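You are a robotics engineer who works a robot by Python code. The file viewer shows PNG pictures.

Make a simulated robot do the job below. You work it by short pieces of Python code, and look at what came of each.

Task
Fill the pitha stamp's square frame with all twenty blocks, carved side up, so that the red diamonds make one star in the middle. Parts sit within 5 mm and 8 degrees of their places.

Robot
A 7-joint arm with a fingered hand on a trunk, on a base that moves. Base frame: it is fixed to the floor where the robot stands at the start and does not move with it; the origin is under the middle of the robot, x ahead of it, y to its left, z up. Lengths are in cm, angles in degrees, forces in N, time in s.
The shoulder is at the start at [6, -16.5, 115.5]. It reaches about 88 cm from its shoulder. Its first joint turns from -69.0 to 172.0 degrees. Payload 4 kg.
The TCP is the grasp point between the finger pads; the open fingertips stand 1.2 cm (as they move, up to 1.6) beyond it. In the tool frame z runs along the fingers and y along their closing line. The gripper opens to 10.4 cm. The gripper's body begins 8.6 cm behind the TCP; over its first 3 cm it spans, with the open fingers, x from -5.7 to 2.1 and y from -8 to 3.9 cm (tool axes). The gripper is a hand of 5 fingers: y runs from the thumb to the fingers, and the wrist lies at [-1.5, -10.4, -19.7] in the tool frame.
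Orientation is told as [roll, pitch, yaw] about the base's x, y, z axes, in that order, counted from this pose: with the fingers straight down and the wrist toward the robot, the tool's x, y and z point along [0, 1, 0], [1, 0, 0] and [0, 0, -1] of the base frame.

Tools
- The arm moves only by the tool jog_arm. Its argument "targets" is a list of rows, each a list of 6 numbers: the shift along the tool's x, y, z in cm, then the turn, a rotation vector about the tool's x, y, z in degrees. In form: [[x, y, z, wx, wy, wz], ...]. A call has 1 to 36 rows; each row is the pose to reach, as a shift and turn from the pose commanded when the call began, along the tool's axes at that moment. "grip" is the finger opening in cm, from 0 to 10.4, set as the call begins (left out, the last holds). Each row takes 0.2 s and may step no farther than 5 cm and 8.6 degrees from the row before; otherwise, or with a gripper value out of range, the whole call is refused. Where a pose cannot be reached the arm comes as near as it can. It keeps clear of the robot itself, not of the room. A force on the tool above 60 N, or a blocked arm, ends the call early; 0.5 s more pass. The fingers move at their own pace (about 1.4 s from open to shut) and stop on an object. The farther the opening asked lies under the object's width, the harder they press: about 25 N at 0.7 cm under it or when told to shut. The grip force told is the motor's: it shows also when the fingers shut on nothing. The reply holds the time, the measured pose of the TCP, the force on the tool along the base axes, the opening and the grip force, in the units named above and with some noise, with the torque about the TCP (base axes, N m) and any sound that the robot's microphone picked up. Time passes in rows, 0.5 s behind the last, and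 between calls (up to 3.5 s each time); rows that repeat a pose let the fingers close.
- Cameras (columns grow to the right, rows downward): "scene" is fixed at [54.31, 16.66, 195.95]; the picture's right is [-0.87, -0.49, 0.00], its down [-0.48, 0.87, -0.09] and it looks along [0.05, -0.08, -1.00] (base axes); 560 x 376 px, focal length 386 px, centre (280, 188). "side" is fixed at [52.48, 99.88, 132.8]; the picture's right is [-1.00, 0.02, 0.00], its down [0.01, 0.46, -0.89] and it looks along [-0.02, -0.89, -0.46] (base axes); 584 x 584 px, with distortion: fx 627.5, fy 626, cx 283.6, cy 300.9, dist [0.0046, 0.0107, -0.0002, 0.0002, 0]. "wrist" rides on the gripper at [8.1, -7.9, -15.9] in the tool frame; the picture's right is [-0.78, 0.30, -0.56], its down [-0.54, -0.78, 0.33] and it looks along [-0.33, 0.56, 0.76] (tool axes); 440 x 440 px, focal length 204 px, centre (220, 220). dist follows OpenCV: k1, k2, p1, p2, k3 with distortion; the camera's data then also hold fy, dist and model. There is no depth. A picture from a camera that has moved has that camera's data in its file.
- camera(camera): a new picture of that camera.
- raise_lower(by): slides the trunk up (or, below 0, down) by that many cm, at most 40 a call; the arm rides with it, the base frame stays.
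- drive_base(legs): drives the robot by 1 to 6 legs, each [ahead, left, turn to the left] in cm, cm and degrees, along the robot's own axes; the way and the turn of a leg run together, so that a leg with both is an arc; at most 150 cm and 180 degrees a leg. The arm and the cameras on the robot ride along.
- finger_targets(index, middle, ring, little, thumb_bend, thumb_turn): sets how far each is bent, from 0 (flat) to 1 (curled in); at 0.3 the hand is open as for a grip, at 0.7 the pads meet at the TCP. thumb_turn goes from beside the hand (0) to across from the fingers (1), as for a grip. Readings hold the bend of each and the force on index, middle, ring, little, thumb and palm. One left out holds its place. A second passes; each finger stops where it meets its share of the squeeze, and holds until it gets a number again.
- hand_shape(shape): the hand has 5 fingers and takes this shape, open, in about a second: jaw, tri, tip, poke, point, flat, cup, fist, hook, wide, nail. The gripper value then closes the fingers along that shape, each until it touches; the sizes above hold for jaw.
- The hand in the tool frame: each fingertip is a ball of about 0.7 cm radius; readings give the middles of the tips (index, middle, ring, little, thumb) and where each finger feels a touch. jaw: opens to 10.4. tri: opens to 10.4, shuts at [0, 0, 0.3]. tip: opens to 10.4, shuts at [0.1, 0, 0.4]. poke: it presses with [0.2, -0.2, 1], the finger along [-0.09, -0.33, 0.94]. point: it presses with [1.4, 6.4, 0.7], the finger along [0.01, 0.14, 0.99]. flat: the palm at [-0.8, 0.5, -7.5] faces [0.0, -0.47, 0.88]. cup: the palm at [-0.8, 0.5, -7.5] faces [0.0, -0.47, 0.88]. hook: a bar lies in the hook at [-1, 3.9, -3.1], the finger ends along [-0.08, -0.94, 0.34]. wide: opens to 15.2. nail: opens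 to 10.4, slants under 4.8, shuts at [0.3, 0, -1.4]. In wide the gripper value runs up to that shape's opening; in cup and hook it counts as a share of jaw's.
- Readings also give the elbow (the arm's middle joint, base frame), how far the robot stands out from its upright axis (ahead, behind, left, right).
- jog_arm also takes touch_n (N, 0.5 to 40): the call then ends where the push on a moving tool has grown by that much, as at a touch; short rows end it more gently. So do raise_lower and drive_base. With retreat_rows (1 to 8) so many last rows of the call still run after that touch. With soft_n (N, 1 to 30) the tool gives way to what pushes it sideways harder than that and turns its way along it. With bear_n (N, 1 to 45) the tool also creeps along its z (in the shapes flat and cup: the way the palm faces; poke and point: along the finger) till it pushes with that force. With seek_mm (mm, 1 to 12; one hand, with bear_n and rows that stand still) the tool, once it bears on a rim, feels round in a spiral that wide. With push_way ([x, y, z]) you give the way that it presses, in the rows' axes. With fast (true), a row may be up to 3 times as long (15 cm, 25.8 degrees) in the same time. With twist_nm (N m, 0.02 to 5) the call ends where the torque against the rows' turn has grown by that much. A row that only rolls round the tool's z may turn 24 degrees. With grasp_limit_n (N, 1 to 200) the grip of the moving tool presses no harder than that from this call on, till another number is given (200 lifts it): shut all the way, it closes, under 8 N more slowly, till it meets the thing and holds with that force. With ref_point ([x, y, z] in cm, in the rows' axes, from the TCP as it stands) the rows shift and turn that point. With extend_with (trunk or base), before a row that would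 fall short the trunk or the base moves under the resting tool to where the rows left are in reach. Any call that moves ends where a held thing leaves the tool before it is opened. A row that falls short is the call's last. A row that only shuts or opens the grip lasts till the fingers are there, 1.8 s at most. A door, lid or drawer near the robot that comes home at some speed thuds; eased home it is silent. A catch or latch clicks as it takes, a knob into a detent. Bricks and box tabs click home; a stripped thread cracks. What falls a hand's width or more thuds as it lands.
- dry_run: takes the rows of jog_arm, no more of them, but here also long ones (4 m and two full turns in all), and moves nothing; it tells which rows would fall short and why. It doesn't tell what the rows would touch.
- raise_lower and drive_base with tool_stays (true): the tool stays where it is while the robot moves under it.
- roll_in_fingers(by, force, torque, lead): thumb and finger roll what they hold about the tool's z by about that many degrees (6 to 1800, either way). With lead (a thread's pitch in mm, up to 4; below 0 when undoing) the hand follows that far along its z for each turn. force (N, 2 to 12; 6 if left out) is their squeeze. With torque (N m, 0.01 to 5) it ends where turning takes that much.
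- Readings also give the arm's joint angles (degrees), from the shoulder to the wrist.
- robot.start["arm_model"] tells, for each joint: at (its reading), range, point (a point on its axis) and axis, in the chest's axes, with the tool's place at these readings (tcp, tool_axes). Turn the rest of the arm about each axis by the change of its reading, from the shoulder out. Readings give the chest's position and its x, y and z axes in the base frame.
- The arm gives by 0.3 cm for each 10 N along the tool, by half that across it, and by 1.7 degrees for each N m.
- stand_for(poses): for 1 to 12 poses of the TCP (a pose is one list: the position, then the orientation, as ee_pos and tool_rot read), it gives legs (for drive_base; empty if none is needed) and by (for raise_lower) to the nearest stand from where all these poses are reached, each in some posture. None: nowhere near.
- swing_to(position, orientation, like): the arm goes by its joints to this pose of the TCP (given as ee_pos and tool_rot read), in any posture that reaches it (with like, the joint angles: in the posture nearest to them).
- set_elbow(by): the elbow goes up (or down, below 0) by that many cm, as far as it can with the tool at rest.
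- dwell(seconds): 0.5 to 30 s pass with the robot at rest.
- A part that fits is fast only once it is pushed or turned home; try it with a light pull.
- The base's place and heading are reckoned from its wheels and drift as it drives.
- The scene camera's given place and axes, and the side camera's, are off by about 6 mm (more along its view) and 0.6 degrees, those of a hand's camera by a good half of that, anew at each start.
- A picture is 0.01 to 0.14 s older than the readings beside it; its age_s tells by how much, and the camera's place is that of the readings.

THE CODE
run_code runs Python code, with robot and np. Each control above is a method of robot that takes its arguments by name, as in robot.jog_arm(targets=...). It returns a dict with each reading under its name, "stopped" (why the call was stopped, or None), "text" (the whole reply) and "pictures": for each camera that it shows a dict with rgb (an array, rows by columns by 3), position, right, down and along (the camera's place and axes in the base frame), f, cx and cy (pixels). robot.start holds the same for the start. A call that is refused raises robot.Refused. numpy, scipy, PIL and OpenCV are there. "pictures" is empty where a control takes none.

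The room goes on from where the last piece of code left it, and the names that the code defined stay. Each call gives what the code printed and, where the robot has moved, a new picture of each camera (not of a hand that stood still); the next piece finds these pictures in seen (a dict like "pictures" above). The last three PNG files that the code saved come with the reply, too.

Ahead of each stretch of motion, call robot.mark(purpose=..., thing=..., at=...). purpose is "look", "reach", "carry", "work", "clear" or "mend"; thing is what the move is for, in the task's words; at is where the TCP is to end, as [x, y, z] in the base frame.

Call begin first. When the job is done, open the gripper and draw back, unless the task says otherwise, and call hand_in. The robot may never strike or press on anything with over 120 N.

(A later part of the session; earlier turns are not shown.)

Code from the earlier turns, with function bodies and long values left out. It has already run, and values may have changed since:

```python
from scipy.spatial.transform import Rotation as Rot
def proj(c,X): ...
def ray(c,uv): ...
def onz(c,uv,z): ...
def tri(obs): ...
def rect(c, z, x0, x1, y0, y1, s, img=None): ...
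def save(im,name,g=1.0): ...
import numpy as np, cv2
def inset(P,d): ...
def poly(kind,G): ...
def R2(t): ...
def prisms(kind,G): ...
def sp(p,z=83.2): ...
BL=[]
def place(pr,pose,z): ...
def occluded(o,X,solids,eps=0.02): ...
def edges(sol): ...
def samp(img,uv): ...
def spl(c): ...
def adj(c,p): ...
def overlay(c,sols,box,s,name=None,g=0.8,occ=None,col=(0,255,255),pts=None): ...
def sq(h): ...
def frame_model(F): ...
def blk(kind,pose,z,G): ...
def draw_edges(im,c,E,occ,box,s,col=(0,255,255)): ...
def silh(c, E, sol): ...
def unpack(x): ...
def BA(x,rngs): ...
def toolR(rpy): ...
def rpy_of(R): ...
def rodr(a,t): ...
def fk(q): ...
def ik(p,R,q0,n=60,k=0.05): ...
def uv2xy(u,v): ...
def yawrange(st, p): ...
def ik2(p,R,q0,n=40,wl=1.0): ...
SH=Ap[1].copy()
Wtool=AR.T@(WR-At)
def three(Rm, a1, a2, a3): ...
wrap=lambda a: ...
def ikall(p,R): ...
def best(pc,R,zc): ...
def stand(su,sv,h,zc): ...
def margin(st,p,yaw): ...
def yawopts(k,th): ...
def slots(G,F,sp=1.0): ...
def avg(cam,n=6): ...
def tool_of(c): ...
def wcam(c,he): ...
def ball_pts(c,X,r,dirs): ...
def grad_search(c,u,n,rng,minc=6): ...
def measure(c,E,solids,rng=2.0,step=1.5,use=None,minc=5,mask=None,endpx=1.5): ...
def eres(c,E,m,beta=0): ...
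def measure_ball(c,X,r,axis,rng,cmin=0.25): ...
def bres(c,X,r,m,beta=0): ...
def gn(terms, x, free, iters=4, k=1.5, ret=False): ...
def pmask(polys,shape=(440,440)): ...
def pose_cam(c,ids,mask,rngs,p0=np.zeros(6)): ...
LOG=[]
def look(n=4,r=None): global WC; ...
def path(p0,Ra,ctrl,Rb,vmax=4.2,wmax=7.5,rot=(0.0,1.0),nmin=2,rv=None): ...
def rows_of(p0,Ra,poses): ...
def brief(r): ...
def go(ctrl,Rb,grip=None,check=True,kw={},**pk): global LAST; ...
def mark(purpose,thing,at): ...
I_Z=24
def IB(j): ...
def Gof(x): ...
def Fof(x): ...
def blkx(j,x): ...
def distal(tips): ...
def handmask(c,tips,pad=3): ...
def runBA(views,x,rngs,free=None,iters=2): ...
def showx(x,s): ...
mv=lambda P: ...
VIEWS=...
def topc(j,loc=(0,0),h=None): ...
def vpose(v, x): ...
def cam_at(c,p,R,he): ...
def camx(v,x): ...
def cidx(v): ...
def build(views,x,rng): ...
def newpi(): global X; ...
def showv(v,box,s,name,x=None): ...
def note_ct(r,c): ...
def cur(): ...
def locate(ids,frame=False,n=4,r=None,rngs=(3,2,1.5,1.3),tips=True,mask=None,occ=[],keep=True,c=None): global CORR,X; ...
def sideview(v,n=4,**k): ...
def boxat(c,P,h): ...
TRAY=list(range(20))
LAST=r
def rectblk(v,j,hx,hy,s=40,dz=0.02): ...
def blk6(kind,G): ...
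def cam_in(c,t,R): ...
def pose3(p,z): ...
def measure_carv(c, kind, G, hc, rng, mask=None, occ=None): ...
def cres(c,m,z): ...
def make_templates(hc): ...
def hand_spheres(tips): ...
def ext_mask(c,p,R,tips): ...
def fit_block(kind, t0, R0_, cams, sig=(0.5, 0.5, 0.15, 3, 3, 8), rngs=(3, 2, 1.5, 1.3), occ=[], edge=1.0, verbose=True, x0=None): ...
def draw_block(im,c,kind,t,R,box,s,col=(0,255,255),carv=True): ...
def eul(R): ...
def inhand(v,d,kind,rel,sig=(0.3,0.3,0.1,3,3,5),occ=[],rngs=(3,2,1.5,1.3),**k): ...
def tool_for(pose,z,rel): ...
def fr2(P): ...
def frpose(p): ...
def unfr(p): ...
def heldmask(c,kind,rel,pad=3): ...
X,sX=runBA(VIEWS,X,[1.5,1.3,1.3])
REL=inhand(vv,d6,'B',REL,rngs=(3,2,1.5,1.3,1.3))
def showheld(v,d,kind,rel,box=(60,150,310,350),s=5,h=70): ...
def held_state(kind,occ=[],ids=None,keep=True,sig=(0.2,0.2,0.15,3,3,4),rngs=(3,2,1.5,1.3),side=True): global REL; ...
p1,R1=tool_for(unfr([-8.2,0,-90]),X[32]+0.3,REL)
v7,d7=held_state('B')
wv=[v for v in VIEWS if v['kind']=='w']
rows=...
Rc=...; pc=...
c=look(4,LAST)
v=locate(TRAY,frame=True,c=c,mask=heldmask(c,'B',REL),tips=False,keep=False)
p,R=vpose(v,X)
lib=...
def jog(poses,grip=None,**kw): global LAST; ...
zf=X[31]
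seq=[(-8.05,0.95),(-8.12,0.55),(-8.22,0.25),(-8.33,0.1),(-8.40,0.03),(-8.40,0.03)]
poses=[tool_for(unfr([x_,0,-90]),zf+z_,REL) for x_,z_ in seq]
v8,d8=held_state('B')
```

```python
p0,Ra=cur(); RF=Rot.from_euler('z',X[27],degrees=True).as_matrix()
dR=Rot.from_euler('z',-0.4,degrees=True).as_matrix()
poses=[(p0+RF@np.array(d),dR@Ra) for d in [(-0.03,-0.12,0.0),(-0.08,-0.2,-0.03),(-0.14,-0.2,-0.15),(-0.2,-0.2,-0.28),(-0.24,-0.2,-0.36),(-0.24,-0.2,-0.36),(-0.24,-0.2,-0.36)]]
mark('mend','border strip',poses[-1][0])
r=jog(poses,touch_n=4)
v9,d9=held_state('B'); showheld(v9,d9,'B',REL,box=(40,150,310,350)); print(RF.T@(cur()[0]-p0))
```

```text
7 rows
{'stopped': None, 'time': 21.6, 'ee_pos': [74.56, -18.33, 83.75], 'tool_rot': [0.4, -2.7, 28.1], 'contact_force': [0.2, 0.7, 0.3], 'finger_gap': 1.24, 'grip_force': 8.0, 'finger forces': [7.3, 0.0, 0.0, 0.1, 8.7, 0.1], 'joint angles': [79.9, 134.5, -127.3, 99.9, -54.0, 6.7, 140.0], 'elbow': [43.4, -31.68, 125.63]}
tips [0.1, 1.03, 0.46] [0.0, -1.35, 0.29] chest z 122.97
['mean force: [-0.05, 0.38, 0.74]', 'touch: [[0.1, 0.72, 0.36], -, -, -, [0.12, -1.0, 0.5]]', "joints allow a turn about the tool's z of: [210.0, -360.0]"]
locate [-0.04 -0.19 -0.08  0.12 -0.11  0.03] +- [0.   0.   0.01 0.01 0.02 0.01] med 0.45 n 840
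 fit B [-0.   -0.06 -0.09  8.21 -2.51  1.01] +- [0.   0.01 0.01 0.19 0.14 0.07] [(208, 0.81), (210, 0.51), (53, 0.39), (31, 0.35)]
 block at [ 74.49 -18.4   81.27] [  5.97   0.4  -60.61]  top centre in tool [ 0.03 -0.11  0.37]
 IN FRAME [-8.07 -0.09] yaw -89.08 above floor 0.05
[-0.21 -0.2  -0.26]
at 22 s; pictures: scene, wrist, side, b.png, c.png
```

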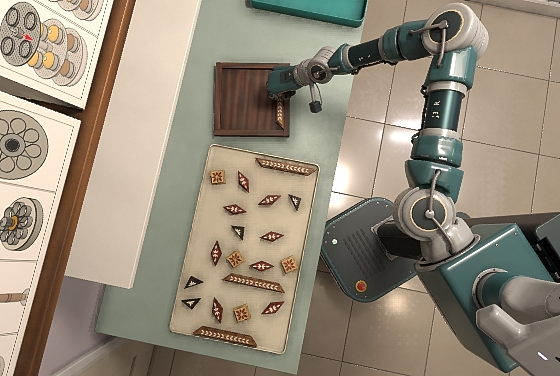

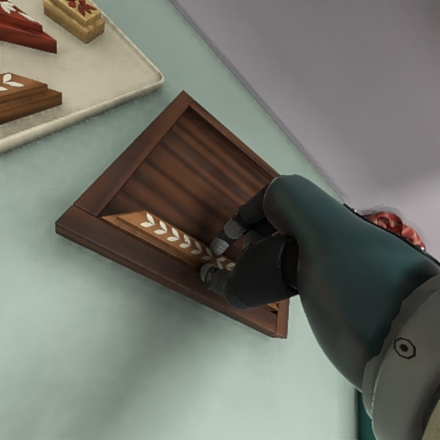

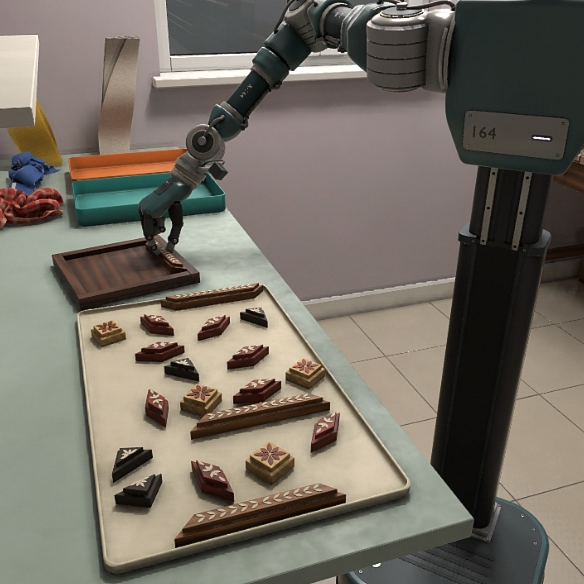

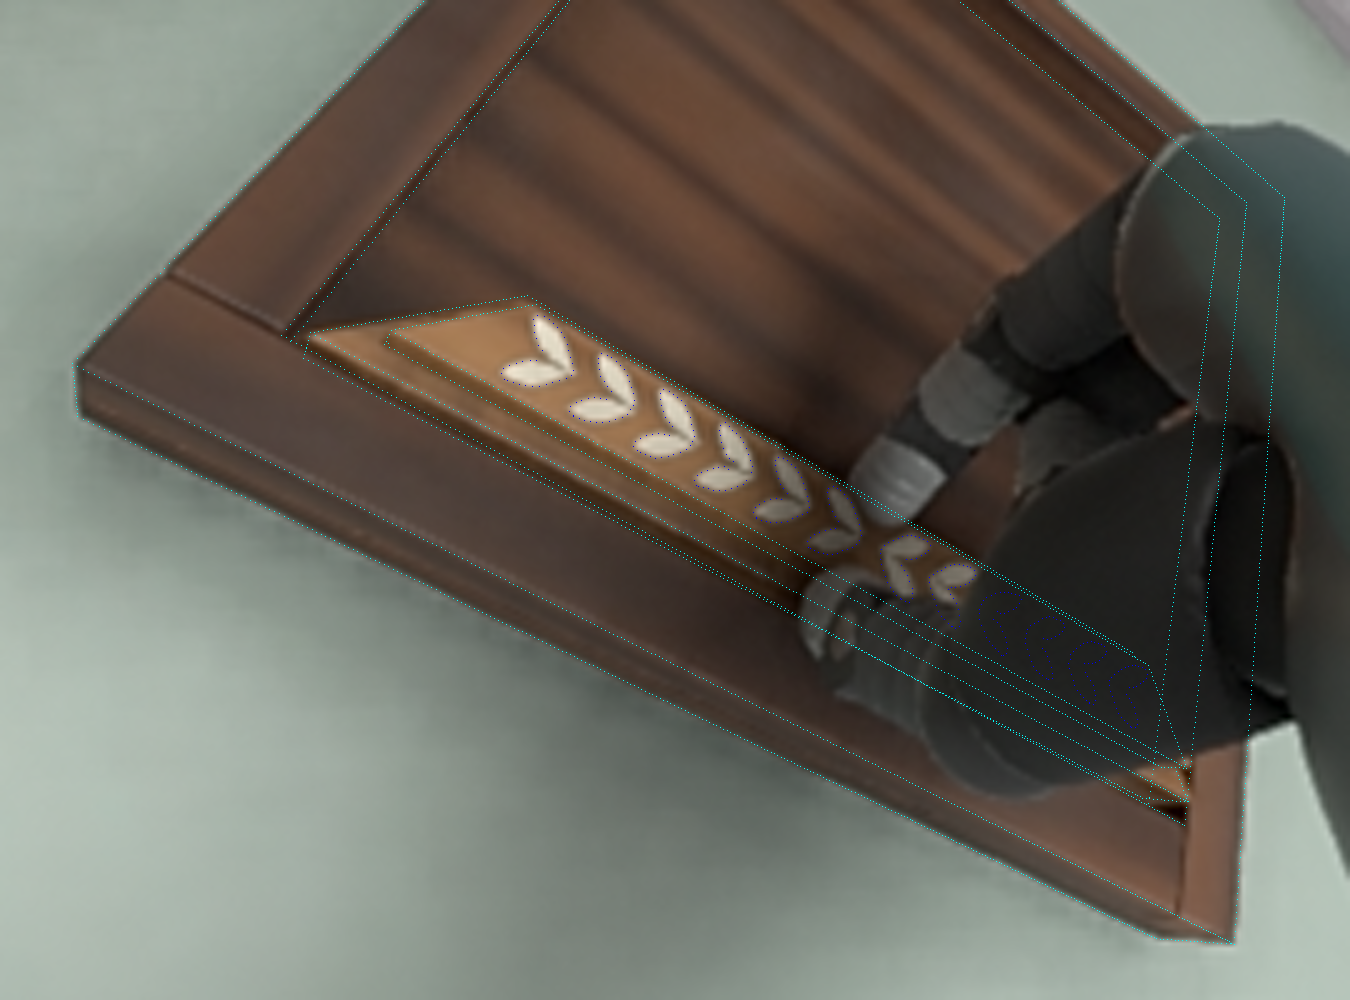

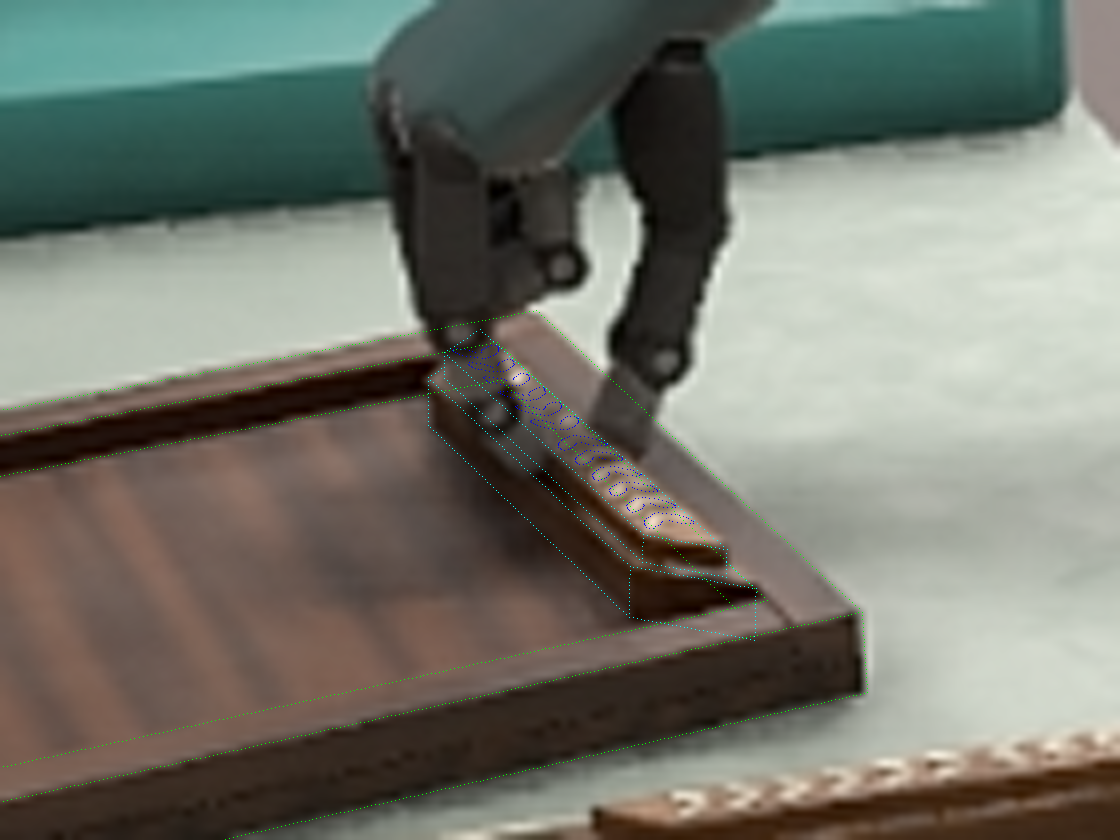

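```python
p0,Ra=cur(); R1=toolR([0,0.5,rpy_of(Ra)[2]-0.6])
poses=[(p0+RF@np.array(d),Rot.from_rotvec(Rot.from_matrix(R1@Ra.T).as_rotvec()*f).as_matrix()@Ra) for d,f in [((0,0.02,0.15),0.3),((-0.05,0.05,0.25),0.7),((-0.12,0.07,0.25),1),((-0.12,0.07,0.25),1),((-0.12,0.07,0.25),1)]]
mark('mend','border strip',poses[-1][0])
r=jog(poses)
v10,d10=held_state('B'); showheld(v10,d10,'B',REL,box=(40,150,310,350)); print(RF.T@(cur()[0]-p0))
```

```text
5 rows
{'stopped': None, 'time': 22.9, 'ee_pos': [74.28, -18.23, 83.81], 'tool_rot': [0.0, 1.0, 27.8], 'contact_force': [0.5, -0.2, 0.8], 'finger_gap': 1.23, 'grip_force': 7.6, 'finger forces': [7.3, 0.0, 0.1, 0.0, 6.9, 0.0], 'joint angles': [71.8, 130.4, -125.0, 100.6, -52.2, 4.9, 144.0], 'elbow': [45.95, -30.45, 128.29]}
tips [0.1, 1.03, 0.46] [0.0, -1.35, 0.29] chest z 122.96
['mean force: [-0.21, -0.03, -0.73]', 'touch: [[0.08, 0.74, 0.31], -, -, -, [0.08, -0.94, 0.27]]', "joints allow a turn about the tool's z of: [210.0, -360.0]"]
locate [ 0.11 -0.03 -0.01  0.17 -0.11  0.14] +- [0.   0.   0.01 0.01 0.02 0.01] med 0.46 n 788
 fit B [ 0.    0.01  0.01  0.26 -0.24 -0.37] +- [0.   0.01 0.02 0.19 0.16 0.07] [(207, 0.87), (210, 0.44), (47, 0.3), (39, 0.27)]
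 block at [ 74.24 -18.43  81.48] [  2.54  -0.14 -61.41]  top centre in tool [ 0.03 -0.1   0.35]
 IN FRAME [-8.29 -0.  ] yaw -89.89 above floor 0.27
[-0.09  0.12  0.2 ]
at 23 s; pictures: scene, wrist, side, b.png, c.png
```

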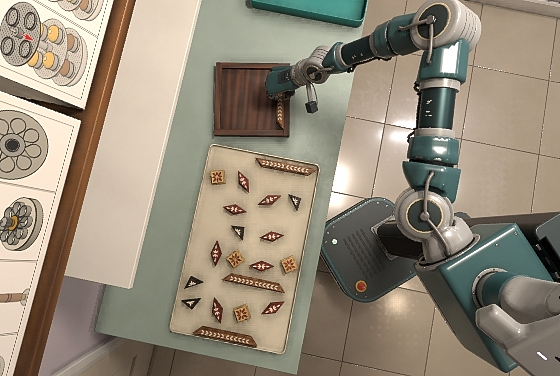

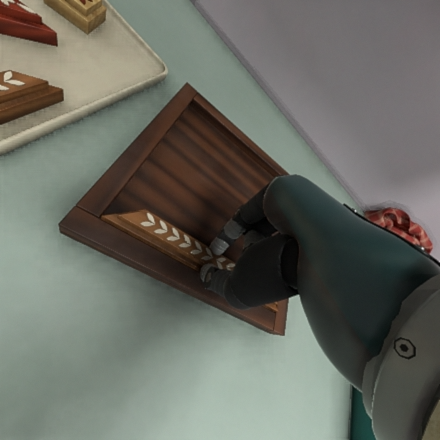

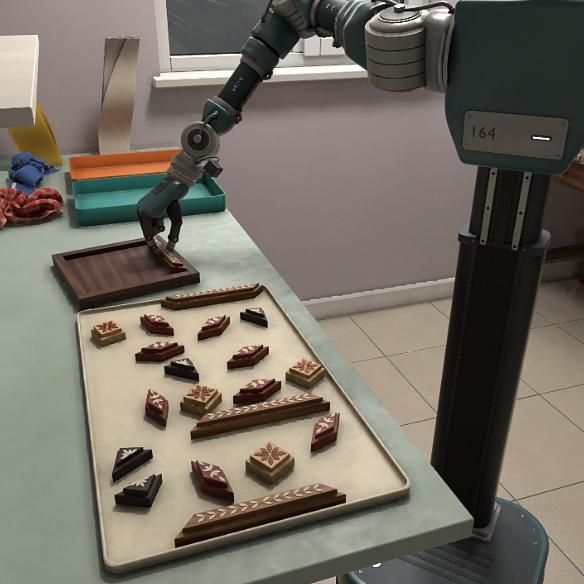

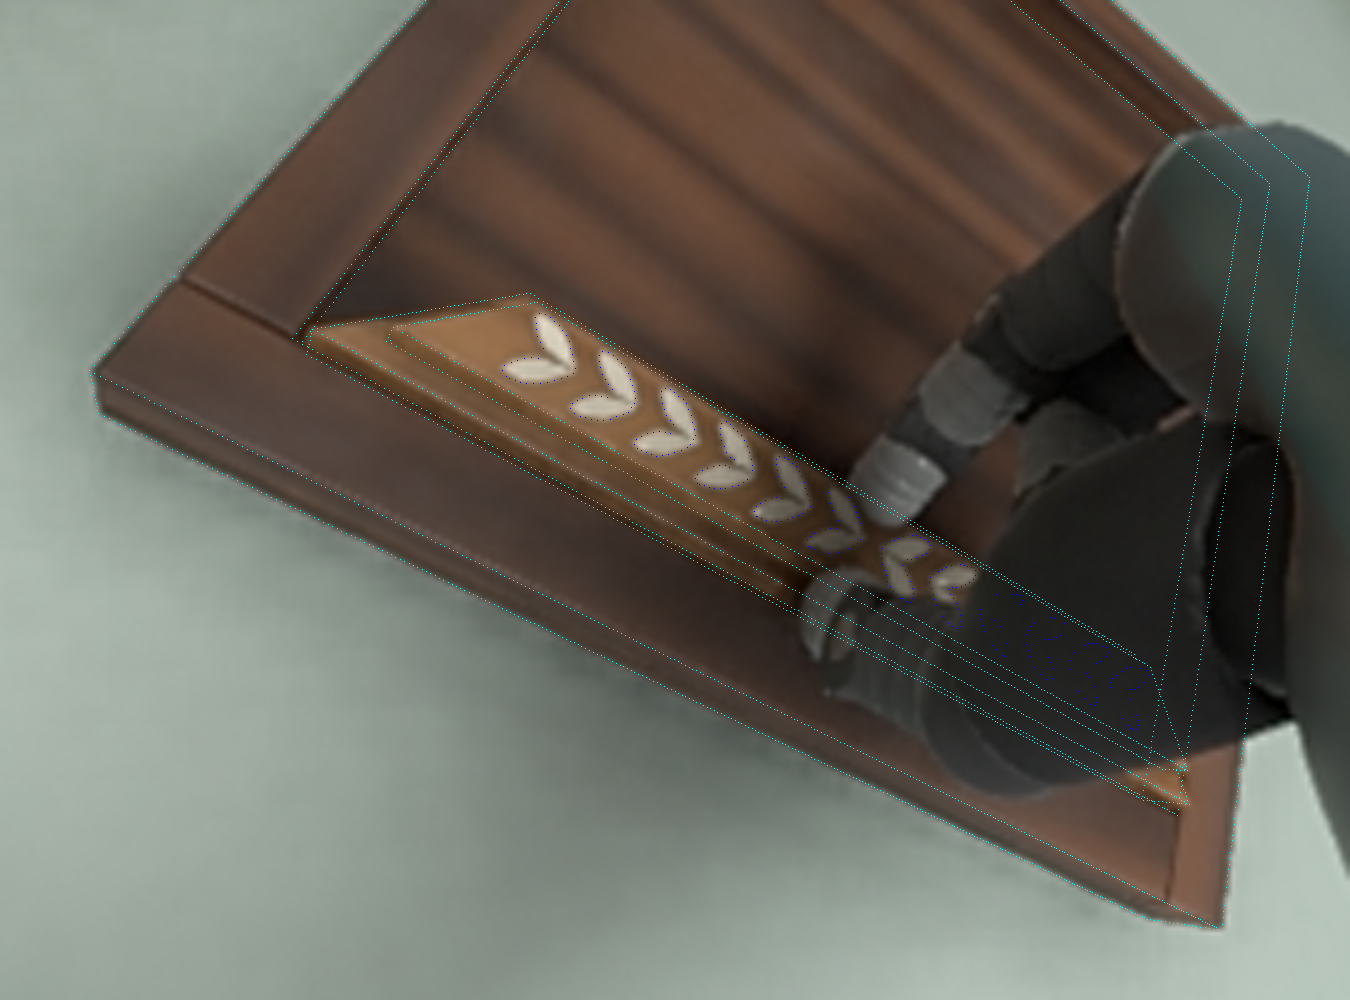

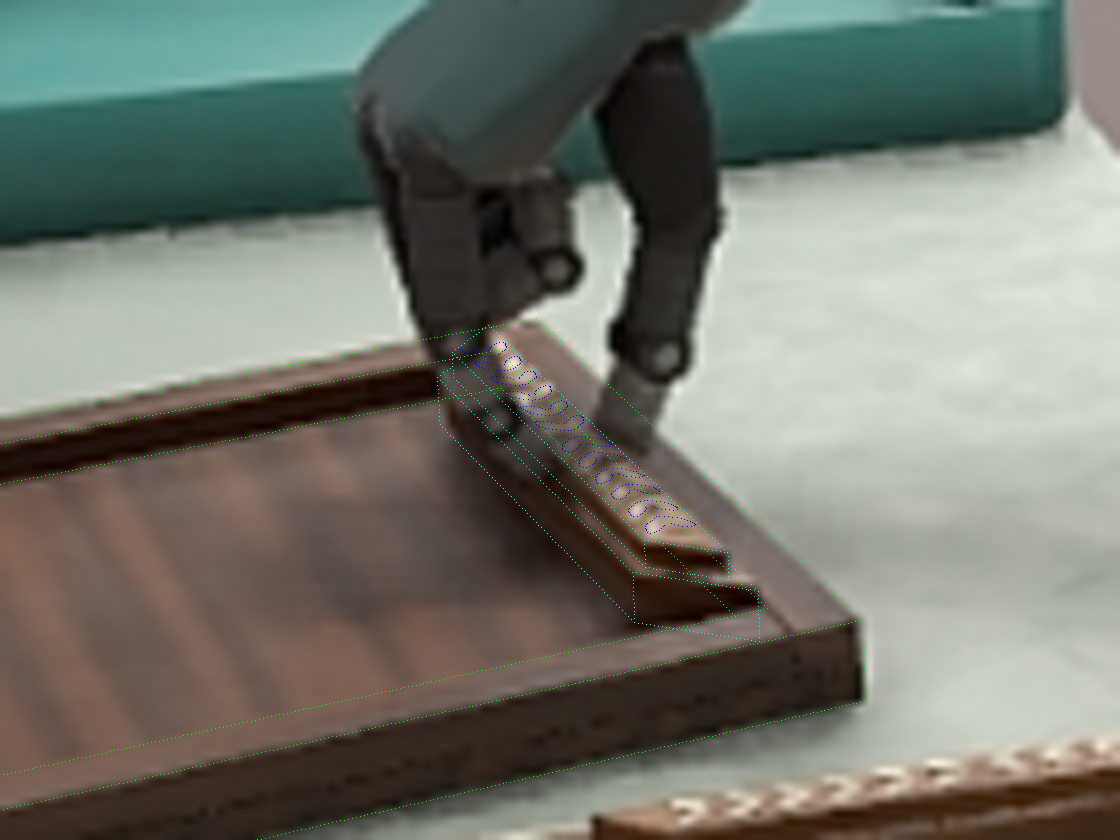

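```python
poses=[tool_for(unfr([x_,0,-90]),X[31]+z_,REL) for x_,z_ in [(-8.40,0.24),(-8.45,0.18),(-8.45,0.08),(-8.45,0.08)]]
mark('carry','border strip',poses[-1][0])
r=jog(poses)
v11,d11=held_state('B',keep=False)
p0,Ra=cur(); mark('clear','border strip',p0)
r=jog([(p0,Ra)]*2,grip=2.8)
lib=r'''
PLACED={}   # slot -> [kind, pose in frame coordinates (x,y,yaw)]
def placed_solids(skip=None):
    return sum([blk(k,unfr(p),X[31],Gof(X))[0] for n,(k,p) in PLACED.items() if n!=skip],[])
def measure_placed(name,cams,free3d=False,verbose=True,sig=None,rngs=(3,2,1.5,1.3,1.3)):
    k,p=PLACED[name]; t0,R0_=pose3(unfr(p),X[31]); fs,_=frame_model(Fof(X))
    t,R=fit_block(k,t0,R0_,cams,sig=sig or ((0.3,0.3,0.3,4,4,4) if free3d else (0.3,0.3,0.003,0.03,0.03,4)),occ=placed_solids(name)+fs[1:],verbose=verbose,rngs=rngs)
    e=eul(R); q=frpose(np.r_[t[:2],e[2]]); return q,t[2]-X[31],e[:2]
'''
open('lib18.py','w').write(lib); exec(lib)
PLACED['BS']=['B',np.array([-8.42,0,-90.])]
v12=locate(TRAY,frame=True,occ=placed_solids(),tips=False); d12=sideview(v12)
p,R=vpose(v12,X); cams=[(camx(v12,X),v12['mask'],1),(camx(d12,X),ext_mask(camx(d12,X),p,R,v12['c']['tips']),1.3)]
print(measure_placed('BS',cams,True)); q=measure_placed('BS',cams); print(q); PLACED['BS'][1]=q[0]
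box=(40,150,310,350); im=showv(v12,box,5,None); save(draw_block(im,camx(v12,X),'B',*pose3(unfr(q[0]),X[31]),box,5),'b.png')
```

```text
4 rows
{'stopped': None, 'time': 23.9, 'ee_pos': [74.36, -18.39, 83.65], 'tool_rot': [0.1, 3.3, 27.9], 'contact_force': [0.5, 0.2, 0.5], 'finger_gap': 1.19, 'grip_force': 7.9, 'finger forces': [8.2, 0.0, 0.1, 0.0, 7.1, 0.0], 'joint angles': [68.6, 128.2, -123.7, 99.6, -51.1, 5.8, 145.6], 'elbow': [47.26, -29.72, 129.08]}
tips [0.1, 1.03, 0.46] [0.0, -1.35, 0.29] chest z 122.97
['touch: [[0.14, 0.74, 0.53], -, -, -, [0.0, -0.75, 0.32]]', "joints allow a turn about the tool's z of: [180.0, -360.0]"]
locate [ 0.13 -0.06  0.11  0.13 -0.04  0.22] +- [0.   0.   0.01 0.01 0.02 0.01] med 0.43 n 743
 fit B [ 0.01  0.05 -0.02 -0.78  0.1   0.05] +- [0.   0.01 0.02 0.2  0.17 0.07] [(207, 0.83), (211, 0.44), (45, 0.43), (39, 0.27)]
 block at [ 74.28 -18.5   81.27] [ -0.72   0.11 -61.37]  top centre in tool [ 0.02 -0.04  0.37]
 IN FRAME [-8.3  -0.08] yaw -89.84 above floor 0.05
2 rows
{'stopped': None, 'time': 25.8, 'ee_pos': [74.37, -18.37, 83.63], 'tool_rot': [0.1, 3.3, 28.0], 'contact_force': [0.1, -0.4, -1.0], 'finger_gap': 2.75, 'grip_force': 0.0, 'finger forces': [0.0, 0.0, 0.0, 0.0, 0.1, 0.0], 'joint angles': [68.6, 128.1, -123.7, 99.6, -51.1, 5.7, 145.6], 'elbow': [47.26, -29.72, 129.08]}
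tips [0.03, 2.03, 0.36] [0.05, -2.14, 0.3] chest z 122.97
['mean force: [-0.02, -0.18, 0.32]', "joints allow a turn about the tool's z of: [180.0, -360.0]"]
locate [ 0.14 -0.06  0.1   0.13 -0.03  0.21] +- [0.   0.   0.01 0.01 0.02 0.01] med 0.46 n 755
 fit B [ 0.1   0.05 -0.01 -0.57  0.07  0.7 ] +- [0.   0.   0.01 0.3  0.13 0.06] [(200, 0.61), (269, 0.49), (51, 0.53), (55, 0.12)]
(array([ -8.39,  -0.09, -89.3 ]), np.float64(-0.007446007285267342), array([-0.57,  0.08]))
 fit B [ 0.1   0.05 -0.   -0.    0.    0.69] +- [0.   0.   0.   0.03 0.03 0.04] [(202, 0.58), (269, 0.49), (52, 0.54), (55, 0.12)]
(array([ -8.37,  -0.1 , -89.31]), np.float64(-0.0004194486610771264), array([-0.,  0.]))
at 26 s; pictures: scene, wrist, side, b.png
```

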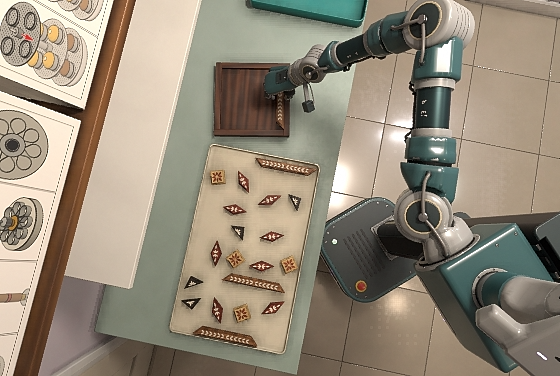

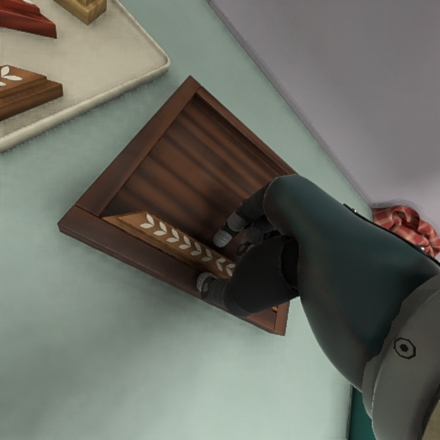

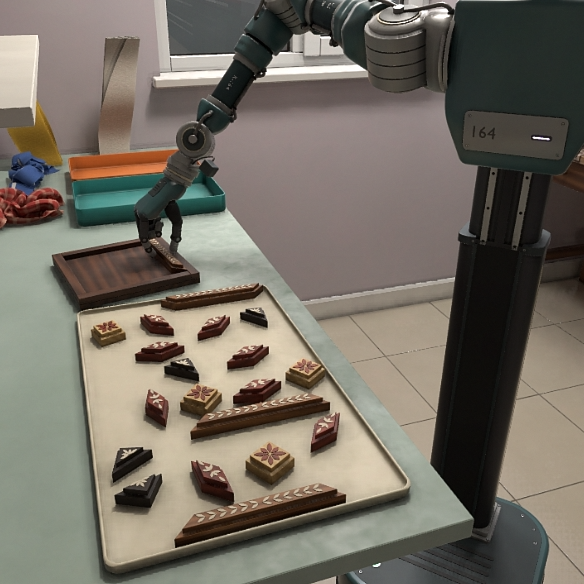

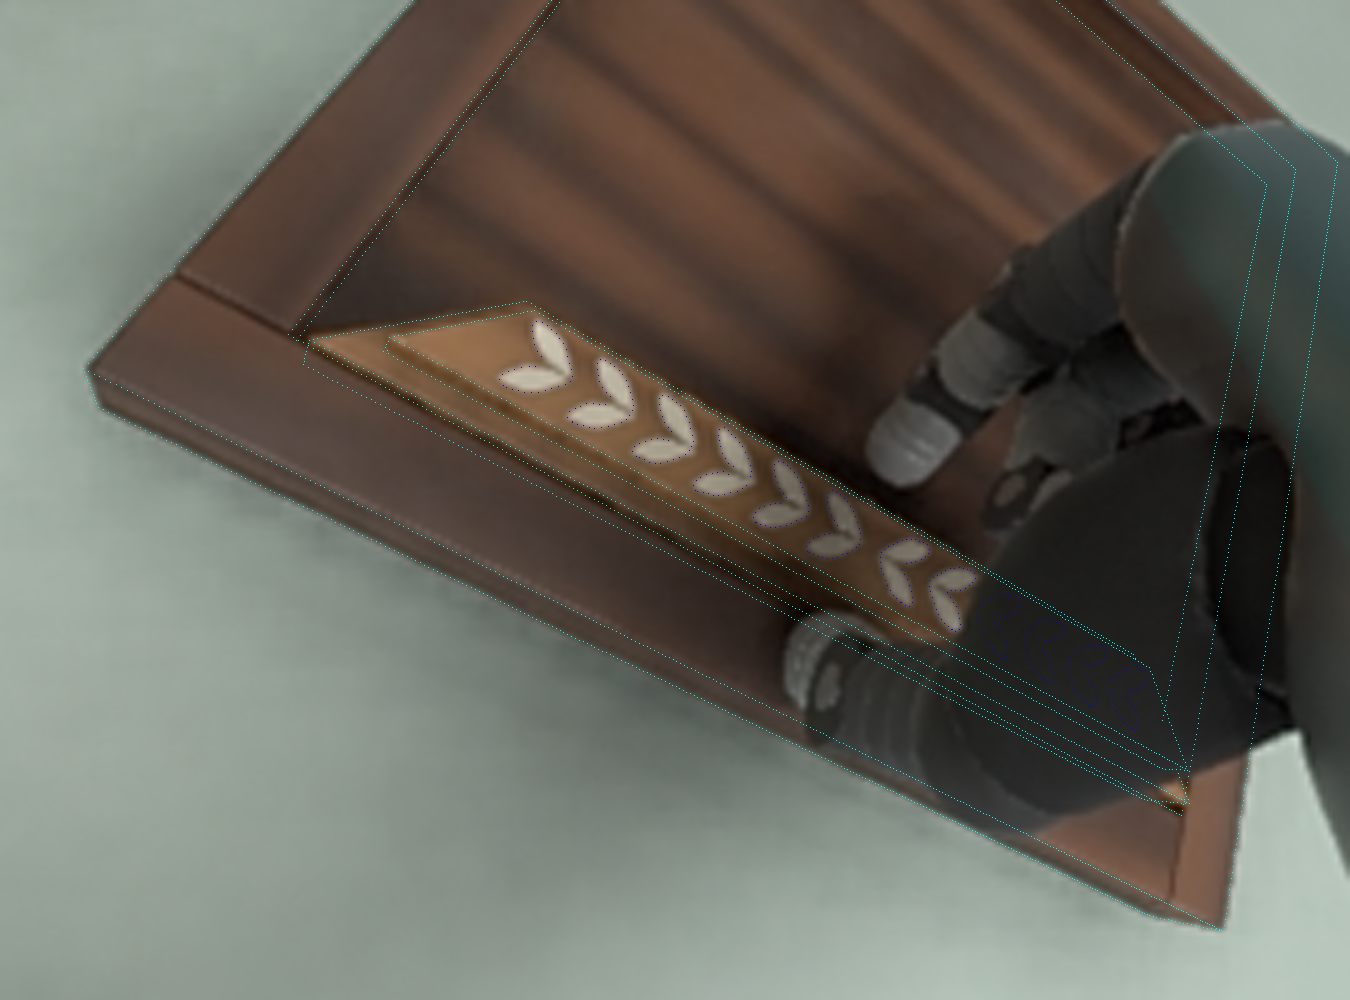

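```python
lib=r'''
def fr3(p):
    F=Fof(X); return np.r_[R2(F['th'])@np.array(p[:2],float)+[F['x'],F['y']],X[31]+p[2]]
def tofr3(P): return np.r_[fr2(np.asarray(P)[:2]),P[2]-X[31]]
def slerp(Ra,Rb,f): return Rot.from_rotvec(Rot.from_matrix(Rb@Ra.T).as_rotvec()*f).as_matrix()@Ra
'''
open('lib19.py','w').write(lib); exec(lib)
tips=np.array(LAST['fingertips']); ti,tt=tips[0],tips[4]
p0,Ra=cur(); print(tofr3(p0+Ra@ti),tofr3(p0+Ra@tt))
R1=toolR([0,17,X[27]]); poses=[]
for P,f in [((-6.3,-0.6,1.85),0.2),((-6.27,-1.9,1.55),0.55),((-6.27,-3.1,1.2),0.88),((-6.3,-3.5,1.03),1),((-6.48,-3.48,1.0),1),((-6.64,-3.42,1.0),1),((-6.76,-3.36,1.0),1),((-6.76,-3.36,1.0),1)]:
    R=slerp(Ra,R1,f); p=fr3(P)-R@ti; poses.append((p,R)); print(tofr3(p+R@ti),tofr3(p+R@tt))
print(robot.dry_run(targets=rows_of(p0,Ra,poses))['text'][:100])
mark('work','border strip',poses[-1][0])
r=jog(poses)
v13=locate(TRAY,frame=True,occ=placed_solids(),tips=False); d13=sideview(v13)
p,R=vpose(v13,X); print(tofr3(p+R@ti)); cams=[(camx(v13,X),v13['mask'],1),(camx(d13,X),ext_mask(camx(d13,X),p,R,v13['c']['tips']),1.3)]
q=measure_placed('BS',cams); print(q); PLACED['BS'][1]=q[0]
box=(40,150,310,380); im=showv(v13,box,5,None); save(draw_block(im,camx(v13,X),'B',*pose3(unfr(q[0]),X[31]),box,5),'b.png')
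```

```text
[-6.18 -0.08  1.95] [-10.34  -0.02   2.26]
[-6.3  -0.6   1.85] [-10.44  -0.55   2.36]
[-6.27 -1.9   1.55] [-10.35  -1.86   2.4 ]
[-6.27 -3.1   1.2 ] [-10.27  -3.08   2.36]
[-6.3  -3.5   1.03] [-10.27  -3.48   2.31]
[-6.48 -3.48  1.  ] [-10.45  -3.46   2.28]
[-6.64 -3.42  1.  ] [-10.61  -3.4    2.28]
[-6.76 -3.36  1.  ] [-10.73  -3.34   2.28]
[-6.76 -3.36  1.  ] [-10.73  -3.34   2.28]
every row is in reach
fingertips at the last pose, as now bent (base frame): [[77.1, -20.6, 82.1], [
8 rows
{'stopped': None, 'time': 27.6, 'ee_pos': [75.61, -21.41, 83.08], 'tool_rot': [-0.2, 16.5, 27.9], 'contact_force': [1.6, -0.8, 0.6], 'finger_gap': 2.77, 'grip_force': 0.0, 'finger forces': [1.1, 0.0, 0.1, 0.0, 0.1, 0.0], 'joint angles': [59.8, 120.4, -118.3, 89.4, -48.3, 18.8, 149.0], 'elbow': [51.58, -26.84, 129.94]}
tips [-0.02, 2.19, 0.36] [0.05, -2.14, 0.3] chest z 122.98
['touch: [[0.01, 1.7, 0.71], -, -, -, -]', "joints allow a turn about the tool's z of: [10.0, -100.0]"]
locate [ 0.02 -0.23  0.02  0.14 -0.01  0.06] +- [0.   0.   0.01 0.02 0.03 0.01] med 0.42 n 620
[-6.78 -3.4   0.91]
 fit B [-0.02 -0.09 -0.   -0.01  0.01 -0.6 ] +- [0.   0.   0.   0.03 0.03 0.02] [(301, 0.7), (378, 0.47), (64, 0.48), (60, 0.19)]
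(array([ -8.46,  -0.08, -89.91]), np.float64(-0.0013817335238996975), array([-0.01,  0.01]))
at 28 s; pictures: scene, wrist, side, b.png
```

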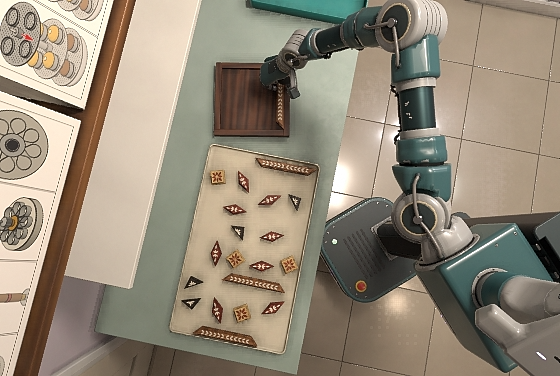

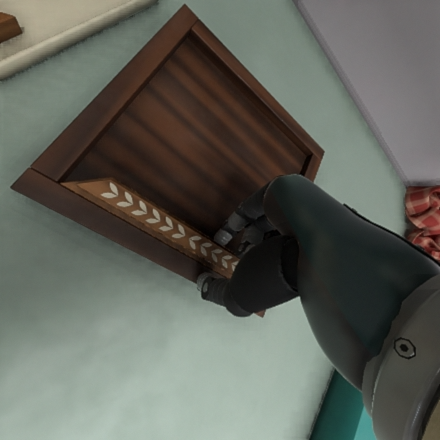

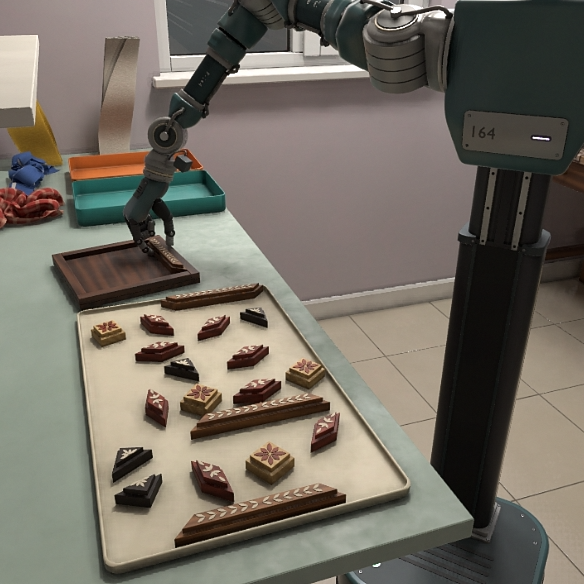

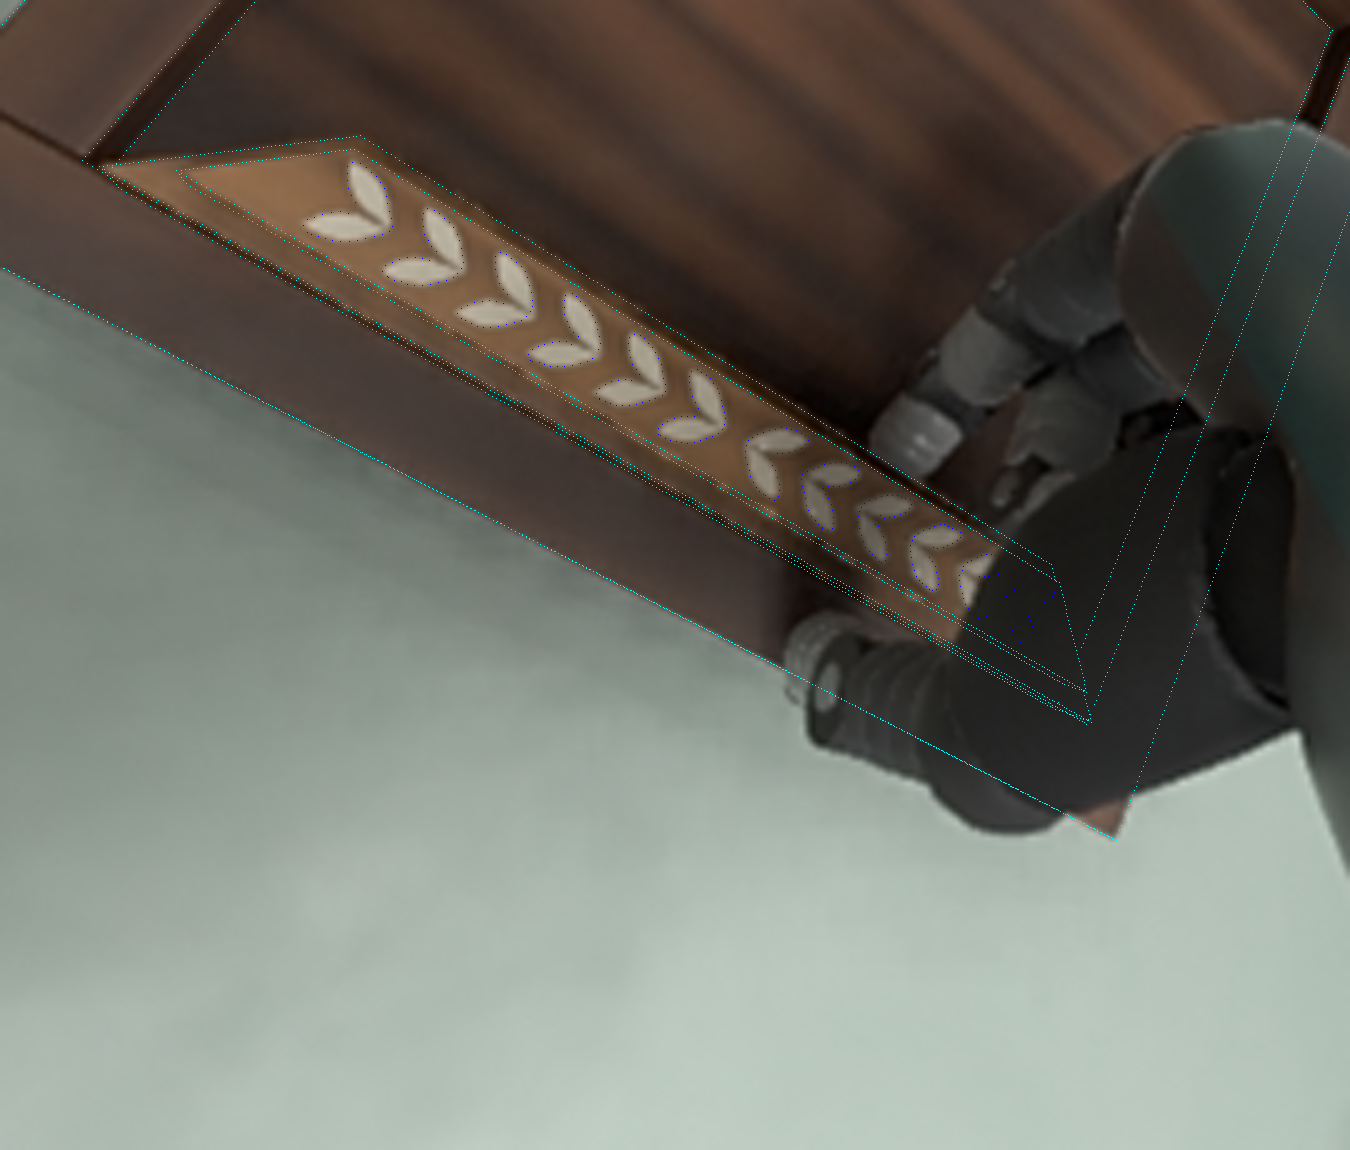

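```python
CH=np.array(LAST['chest position']); CA=np.array(LAST['chest axes']).T
def postures(p,R,zs=(135,128,120,112,105)):
    r=ikall(CA.T@(np.array(p)-CH),CA.T@R)
    if r is None: print('  none'); return
    Q,EL,mg=r; ELb=EL@CA.T+CH; W=np.array(p)+R@Wtool; S=CA@SH+CH
    right=np.cross((W-S)[:2],(ELb-S)[:,:2])<0
    for z in zs:
        ok=right&(Q[:,1]>-23)&(Q[:,1]<160)&(np.abs(ELb[:,2]-z)<2.5)
        if ok.any():
            i=np.where(ok)[0]; i=i[np.argsort(-mg[i])]; a=i[0]; print('  z',z,np.round(Q[a]),'mg %.0f'%mg[a],np.round(ELb[a]))
SL=slots(Gof(X),Fof(X))
for nm,p,y in [('B16',X[IB(16)],-72),('BE',SL['BE'],-61.5),('B19',X[IB(19)],108),('BN',SL['BN'],28.5),('BW',SL['BW'],118.5),('D3',SL['D3'],73.5),('T12',X[IB(12)],56),('D4',X[IB(4)],48)]:
    print(nm); postures(np.r_[p[:2],83.6],toolR([0,0,y]))
```

```text
B16
  z 135 [ -50.  123.  -15.  127. -110.   59.   12.] mg 16 [ 65.  -1. 133.]
  z 128 [ -27.   98.  -23.  127. -119.   85.    0.] mg 17 [ 64. -14. 126.]
  z 120 [  91.   94. -134.  127. -123.   94.   -5.] mg 13 [ 62. -18. 121.]
  z 112 [ -45.   66.   14.  127.   44. -111.  160.] mg 4 [ 56. -22. 112.]
  z 105 [ -39.   56.   15.  127.   35. -118.  151.] mg -3 [ 52. -23. 107.]
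BE
  z 128 [  24.  104.  -85.   83. -112.   46.  -53.] mg 43 [ 60. -19. 129.]
  z 120 [  90.  110. -126.   83. -127.   63.  -66.] mg 21 [ 56. -25. 122.]
  z 112 [ 128.  125. -132.   83. -148.   80.  -84.] mg 15 [ 51. -26. 110.]
  z 105 [-33.  45.  52.  83.  16. -87.  81.] mg 28 [ 48. -22. 103.]
B19
  z 128 [  99.   30. -143.   85.  133.   -7.  -29.] mg 4 [ 62.  18. 126.]
  z 120 [  80.   41. -109.   85.   87.  -27.   -5.] mg 38 [ 64.  12. 118.]
  z 112 [ 64.  43. -85.  85.  77. -39.  -8.] mg 59 [ 63.  10. 112.]
  z 105 [ 49.  39. -61.  85.  68. -51. -13.] mg 59 [ 61.   9. 106.]
BN
  z 128 [ 24. 103. -89.  77.  40.  11.  78.] mg 44 [ 60. -19. 128.]
  z 120 [  87.  110. -126.   77.  115.  -17.  -18.] mg 21 [ 56. -25. 122.]
  z 112 [ 130.  126. -130.   77.   77.  -43.  -12.] mg 17 [ 50. -26. 110.]
  z 105 [-33.  45.  56.  77.  63. -57. -19.] mg 33 [ 49. -22. 103.]
BW
  z 128 [ 36.  99. -93.  68. -12.  63.  48.] mg 48 [ 61. -19. 126.]
  z 120 [  86.  103. -127.   68.  -31.   67.   59.] mg 20 [ 59. -22. 122.]
  z 112 [ -42.   59.   44.   68.  105.  -88. -105.] mg 24 [ 53. -23. 110.]
  z 105 [ -33.   54.   47.   68.   96.  -95. -103.] mg 20 [ 53. -22. 106.]
D3
  z 128 [  9. 106. -95.  77.  44.  49.  39.] mg 41 [ 61. -18. 130.]
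  z 120 [  99.  125. -126.   77.  -46.   50.   94.] mg 21 [ 48. -30. 119.]
  z 112 [ 114.  132. -123.   77.  -64.   59.  102.] mg 15 [ 46. -30. 113.]
  z 105 [-40.  38.  68.  77.  86. -82. -74.] mg 26 [ 44. -25. 103.]
T12
  z 128 [  52.  108. -120.  140.  157.   36.  -77.] mg 4 [ 57. -23. 128.]
  z 120 [  89.  124. -144.  140.    5.  -32.   62.] mg 3 [ 49. -30. 121.]
  z 112 [ 111.  147. -147.  140. -146.   42. -164.] mg -0 [ 37. -31. 111.]
  z 105 [-59.  20.  36. 140.  41. -53.  -3.] mg 4 [ 30. -28. 105.]
D4
  z 135 [-63. 140.   5. 109.   8. -31. 143.] mg 3 [ 64.  10. 133.]
  z 128 [ 105.   62. -147.  109.   26.  -39.  100.] mg -0 [ 67.  -0. 126.]
  z 120 [  76.   71. -110.  109.   31.  -46.   81.] mg 35 [ 66.  -5. 119.]
  z 112 [ 33.  70. -58. 109.  32. -54.  64.] mg 35 [ 64.  -8. 112.]
  z 105 [ 11.  59. -27. 109.  30. -62.  49.] mg 35 [ 60. -10. 105.]
at 28 s; pictures: none, as the robot has not moved
```

```python
lib=r'''
def grasp_pose(j,yaw,dz=0.44):
    b=X[IB(j)]; k=BL[j][0]; y=min(yawopts(k,b[2]),key=lambda a:abs(wrap(a-yaw))); c=b[:2].copy()
    if k=='T':
        P=inset(poly('T',Gof(X)),X[21]); c=c+R2(b[2])@[0,(P[0,1]+P[2,1])/2]
    R=toolR([0,0,y]); return np.r_[c,X[I_Z]+X[23]+dz]-R@[0.04,-0.1,0],R
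def pdist(q,P):
    E=np.roll(P,-1,0)-P; t=np.clip(((q-P)*E).sum(1)/(E*E).sum(1),0,1); d=np.linalg.norm(P+E*t[:,None]-q,axis=1).min()
    return -d if (np.cross(E,q-P)>0).all() else d
WID={'B':1.53,'D':2.09,'S':3.33,'T':1.91}
'''
open('lib20.py','w').write(lib); exec(lib)
PLAN=[(16,-72,'BE'),(19,108,'BN'),(18,108,'BW')]
for j,y in [(16,-72),(19,108),(18,108),(8,36),(9,65),(10,53),(10,143),(11,49),(12,56),(13,68),(14,137),(15,125),(0,33),(1,117),(2,85),(3,102),(4,48),(5,95),(6,67),(7,124)]:
    p,R=grasp_pose(j,y); o=WID[BL[j][0]]+1.6; s=[]
    for sg in (1,-1):
        q=(p+R@[0,sg*(o/2+0.8),0])[:2]; s.append(min((round(pdist(q,blkx(k,X)[0][1][0]),1),k) for k in TRAY if k!=j))
    print(j,BL[j][0],round(rpy_of(R)[2]),[(float(a),b) for a,b in s])
pg,Rg=grasp_pose(16,-72); p0,Ra=cur(); ph=pg+[0,0,2.5]
back=RF@[0.5,0,0]
print(go([p0+back+[0,0,1],p0+back+[0,0,9],ph+[0,0,7],ph],Rg,check='only',rot=(0.1,0.92)))
```

```text
16 B -72 [(11.2, 12), (6.8, 12)]
19 B 108 [(6.9, 6), (3.1, 6)]
18 B 108 [(4.6, 11), (1.9, 5)]
8 S 36 [(9.9, 0), (3.4, 0)]
9 S 65 [(3.0, 18), (4.5, 5)]
10 S 53 [(2.4, 5), (8.4, 5)]
10 S 143 [(5.2, 18), (5.2, 5)]
11 S 49 [(3.1, 6), (3.6, 7)]
12 T 56 [(3.9, 1), (6.8, 16)]
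13 T 68 [(4.6, 9), (4.1, 2)]
14 T 137 [(2.9, 15), (7.9, 15)]
15 T 125 [(5.0, 19), (2.8, 14)]
0 D 33 [(3.1, 8), (5.5, 16)]
1 D 118 [(6.9, 3), (6.5, 12)]
2 D 85 [(3.2, 13), (4.4, 0)]
3 D 103 [(5.2, 5), (7.3, 1)]
4 D 48 [(6.0, 9), (2.3, 9)]
5 D 95 [(1.6, 18), (5.0, 10)]
6 D 67 [(3.6, 19), (3.4, 11)]
7 D 124 [(6.9, 11), (2.8, 18)]
dry: every row is in reach
fingertips at the last pose, as now bent (base frame): [[63.1, -3.1, 85.2], [61.5, -0.9, 90.3], [59.9, -1.1, 91.1], [58.8, -1.2, 91.8], [61.7, 1.1, 85.3]]
True
at 28 s; pictures: scene, wrist, side
```

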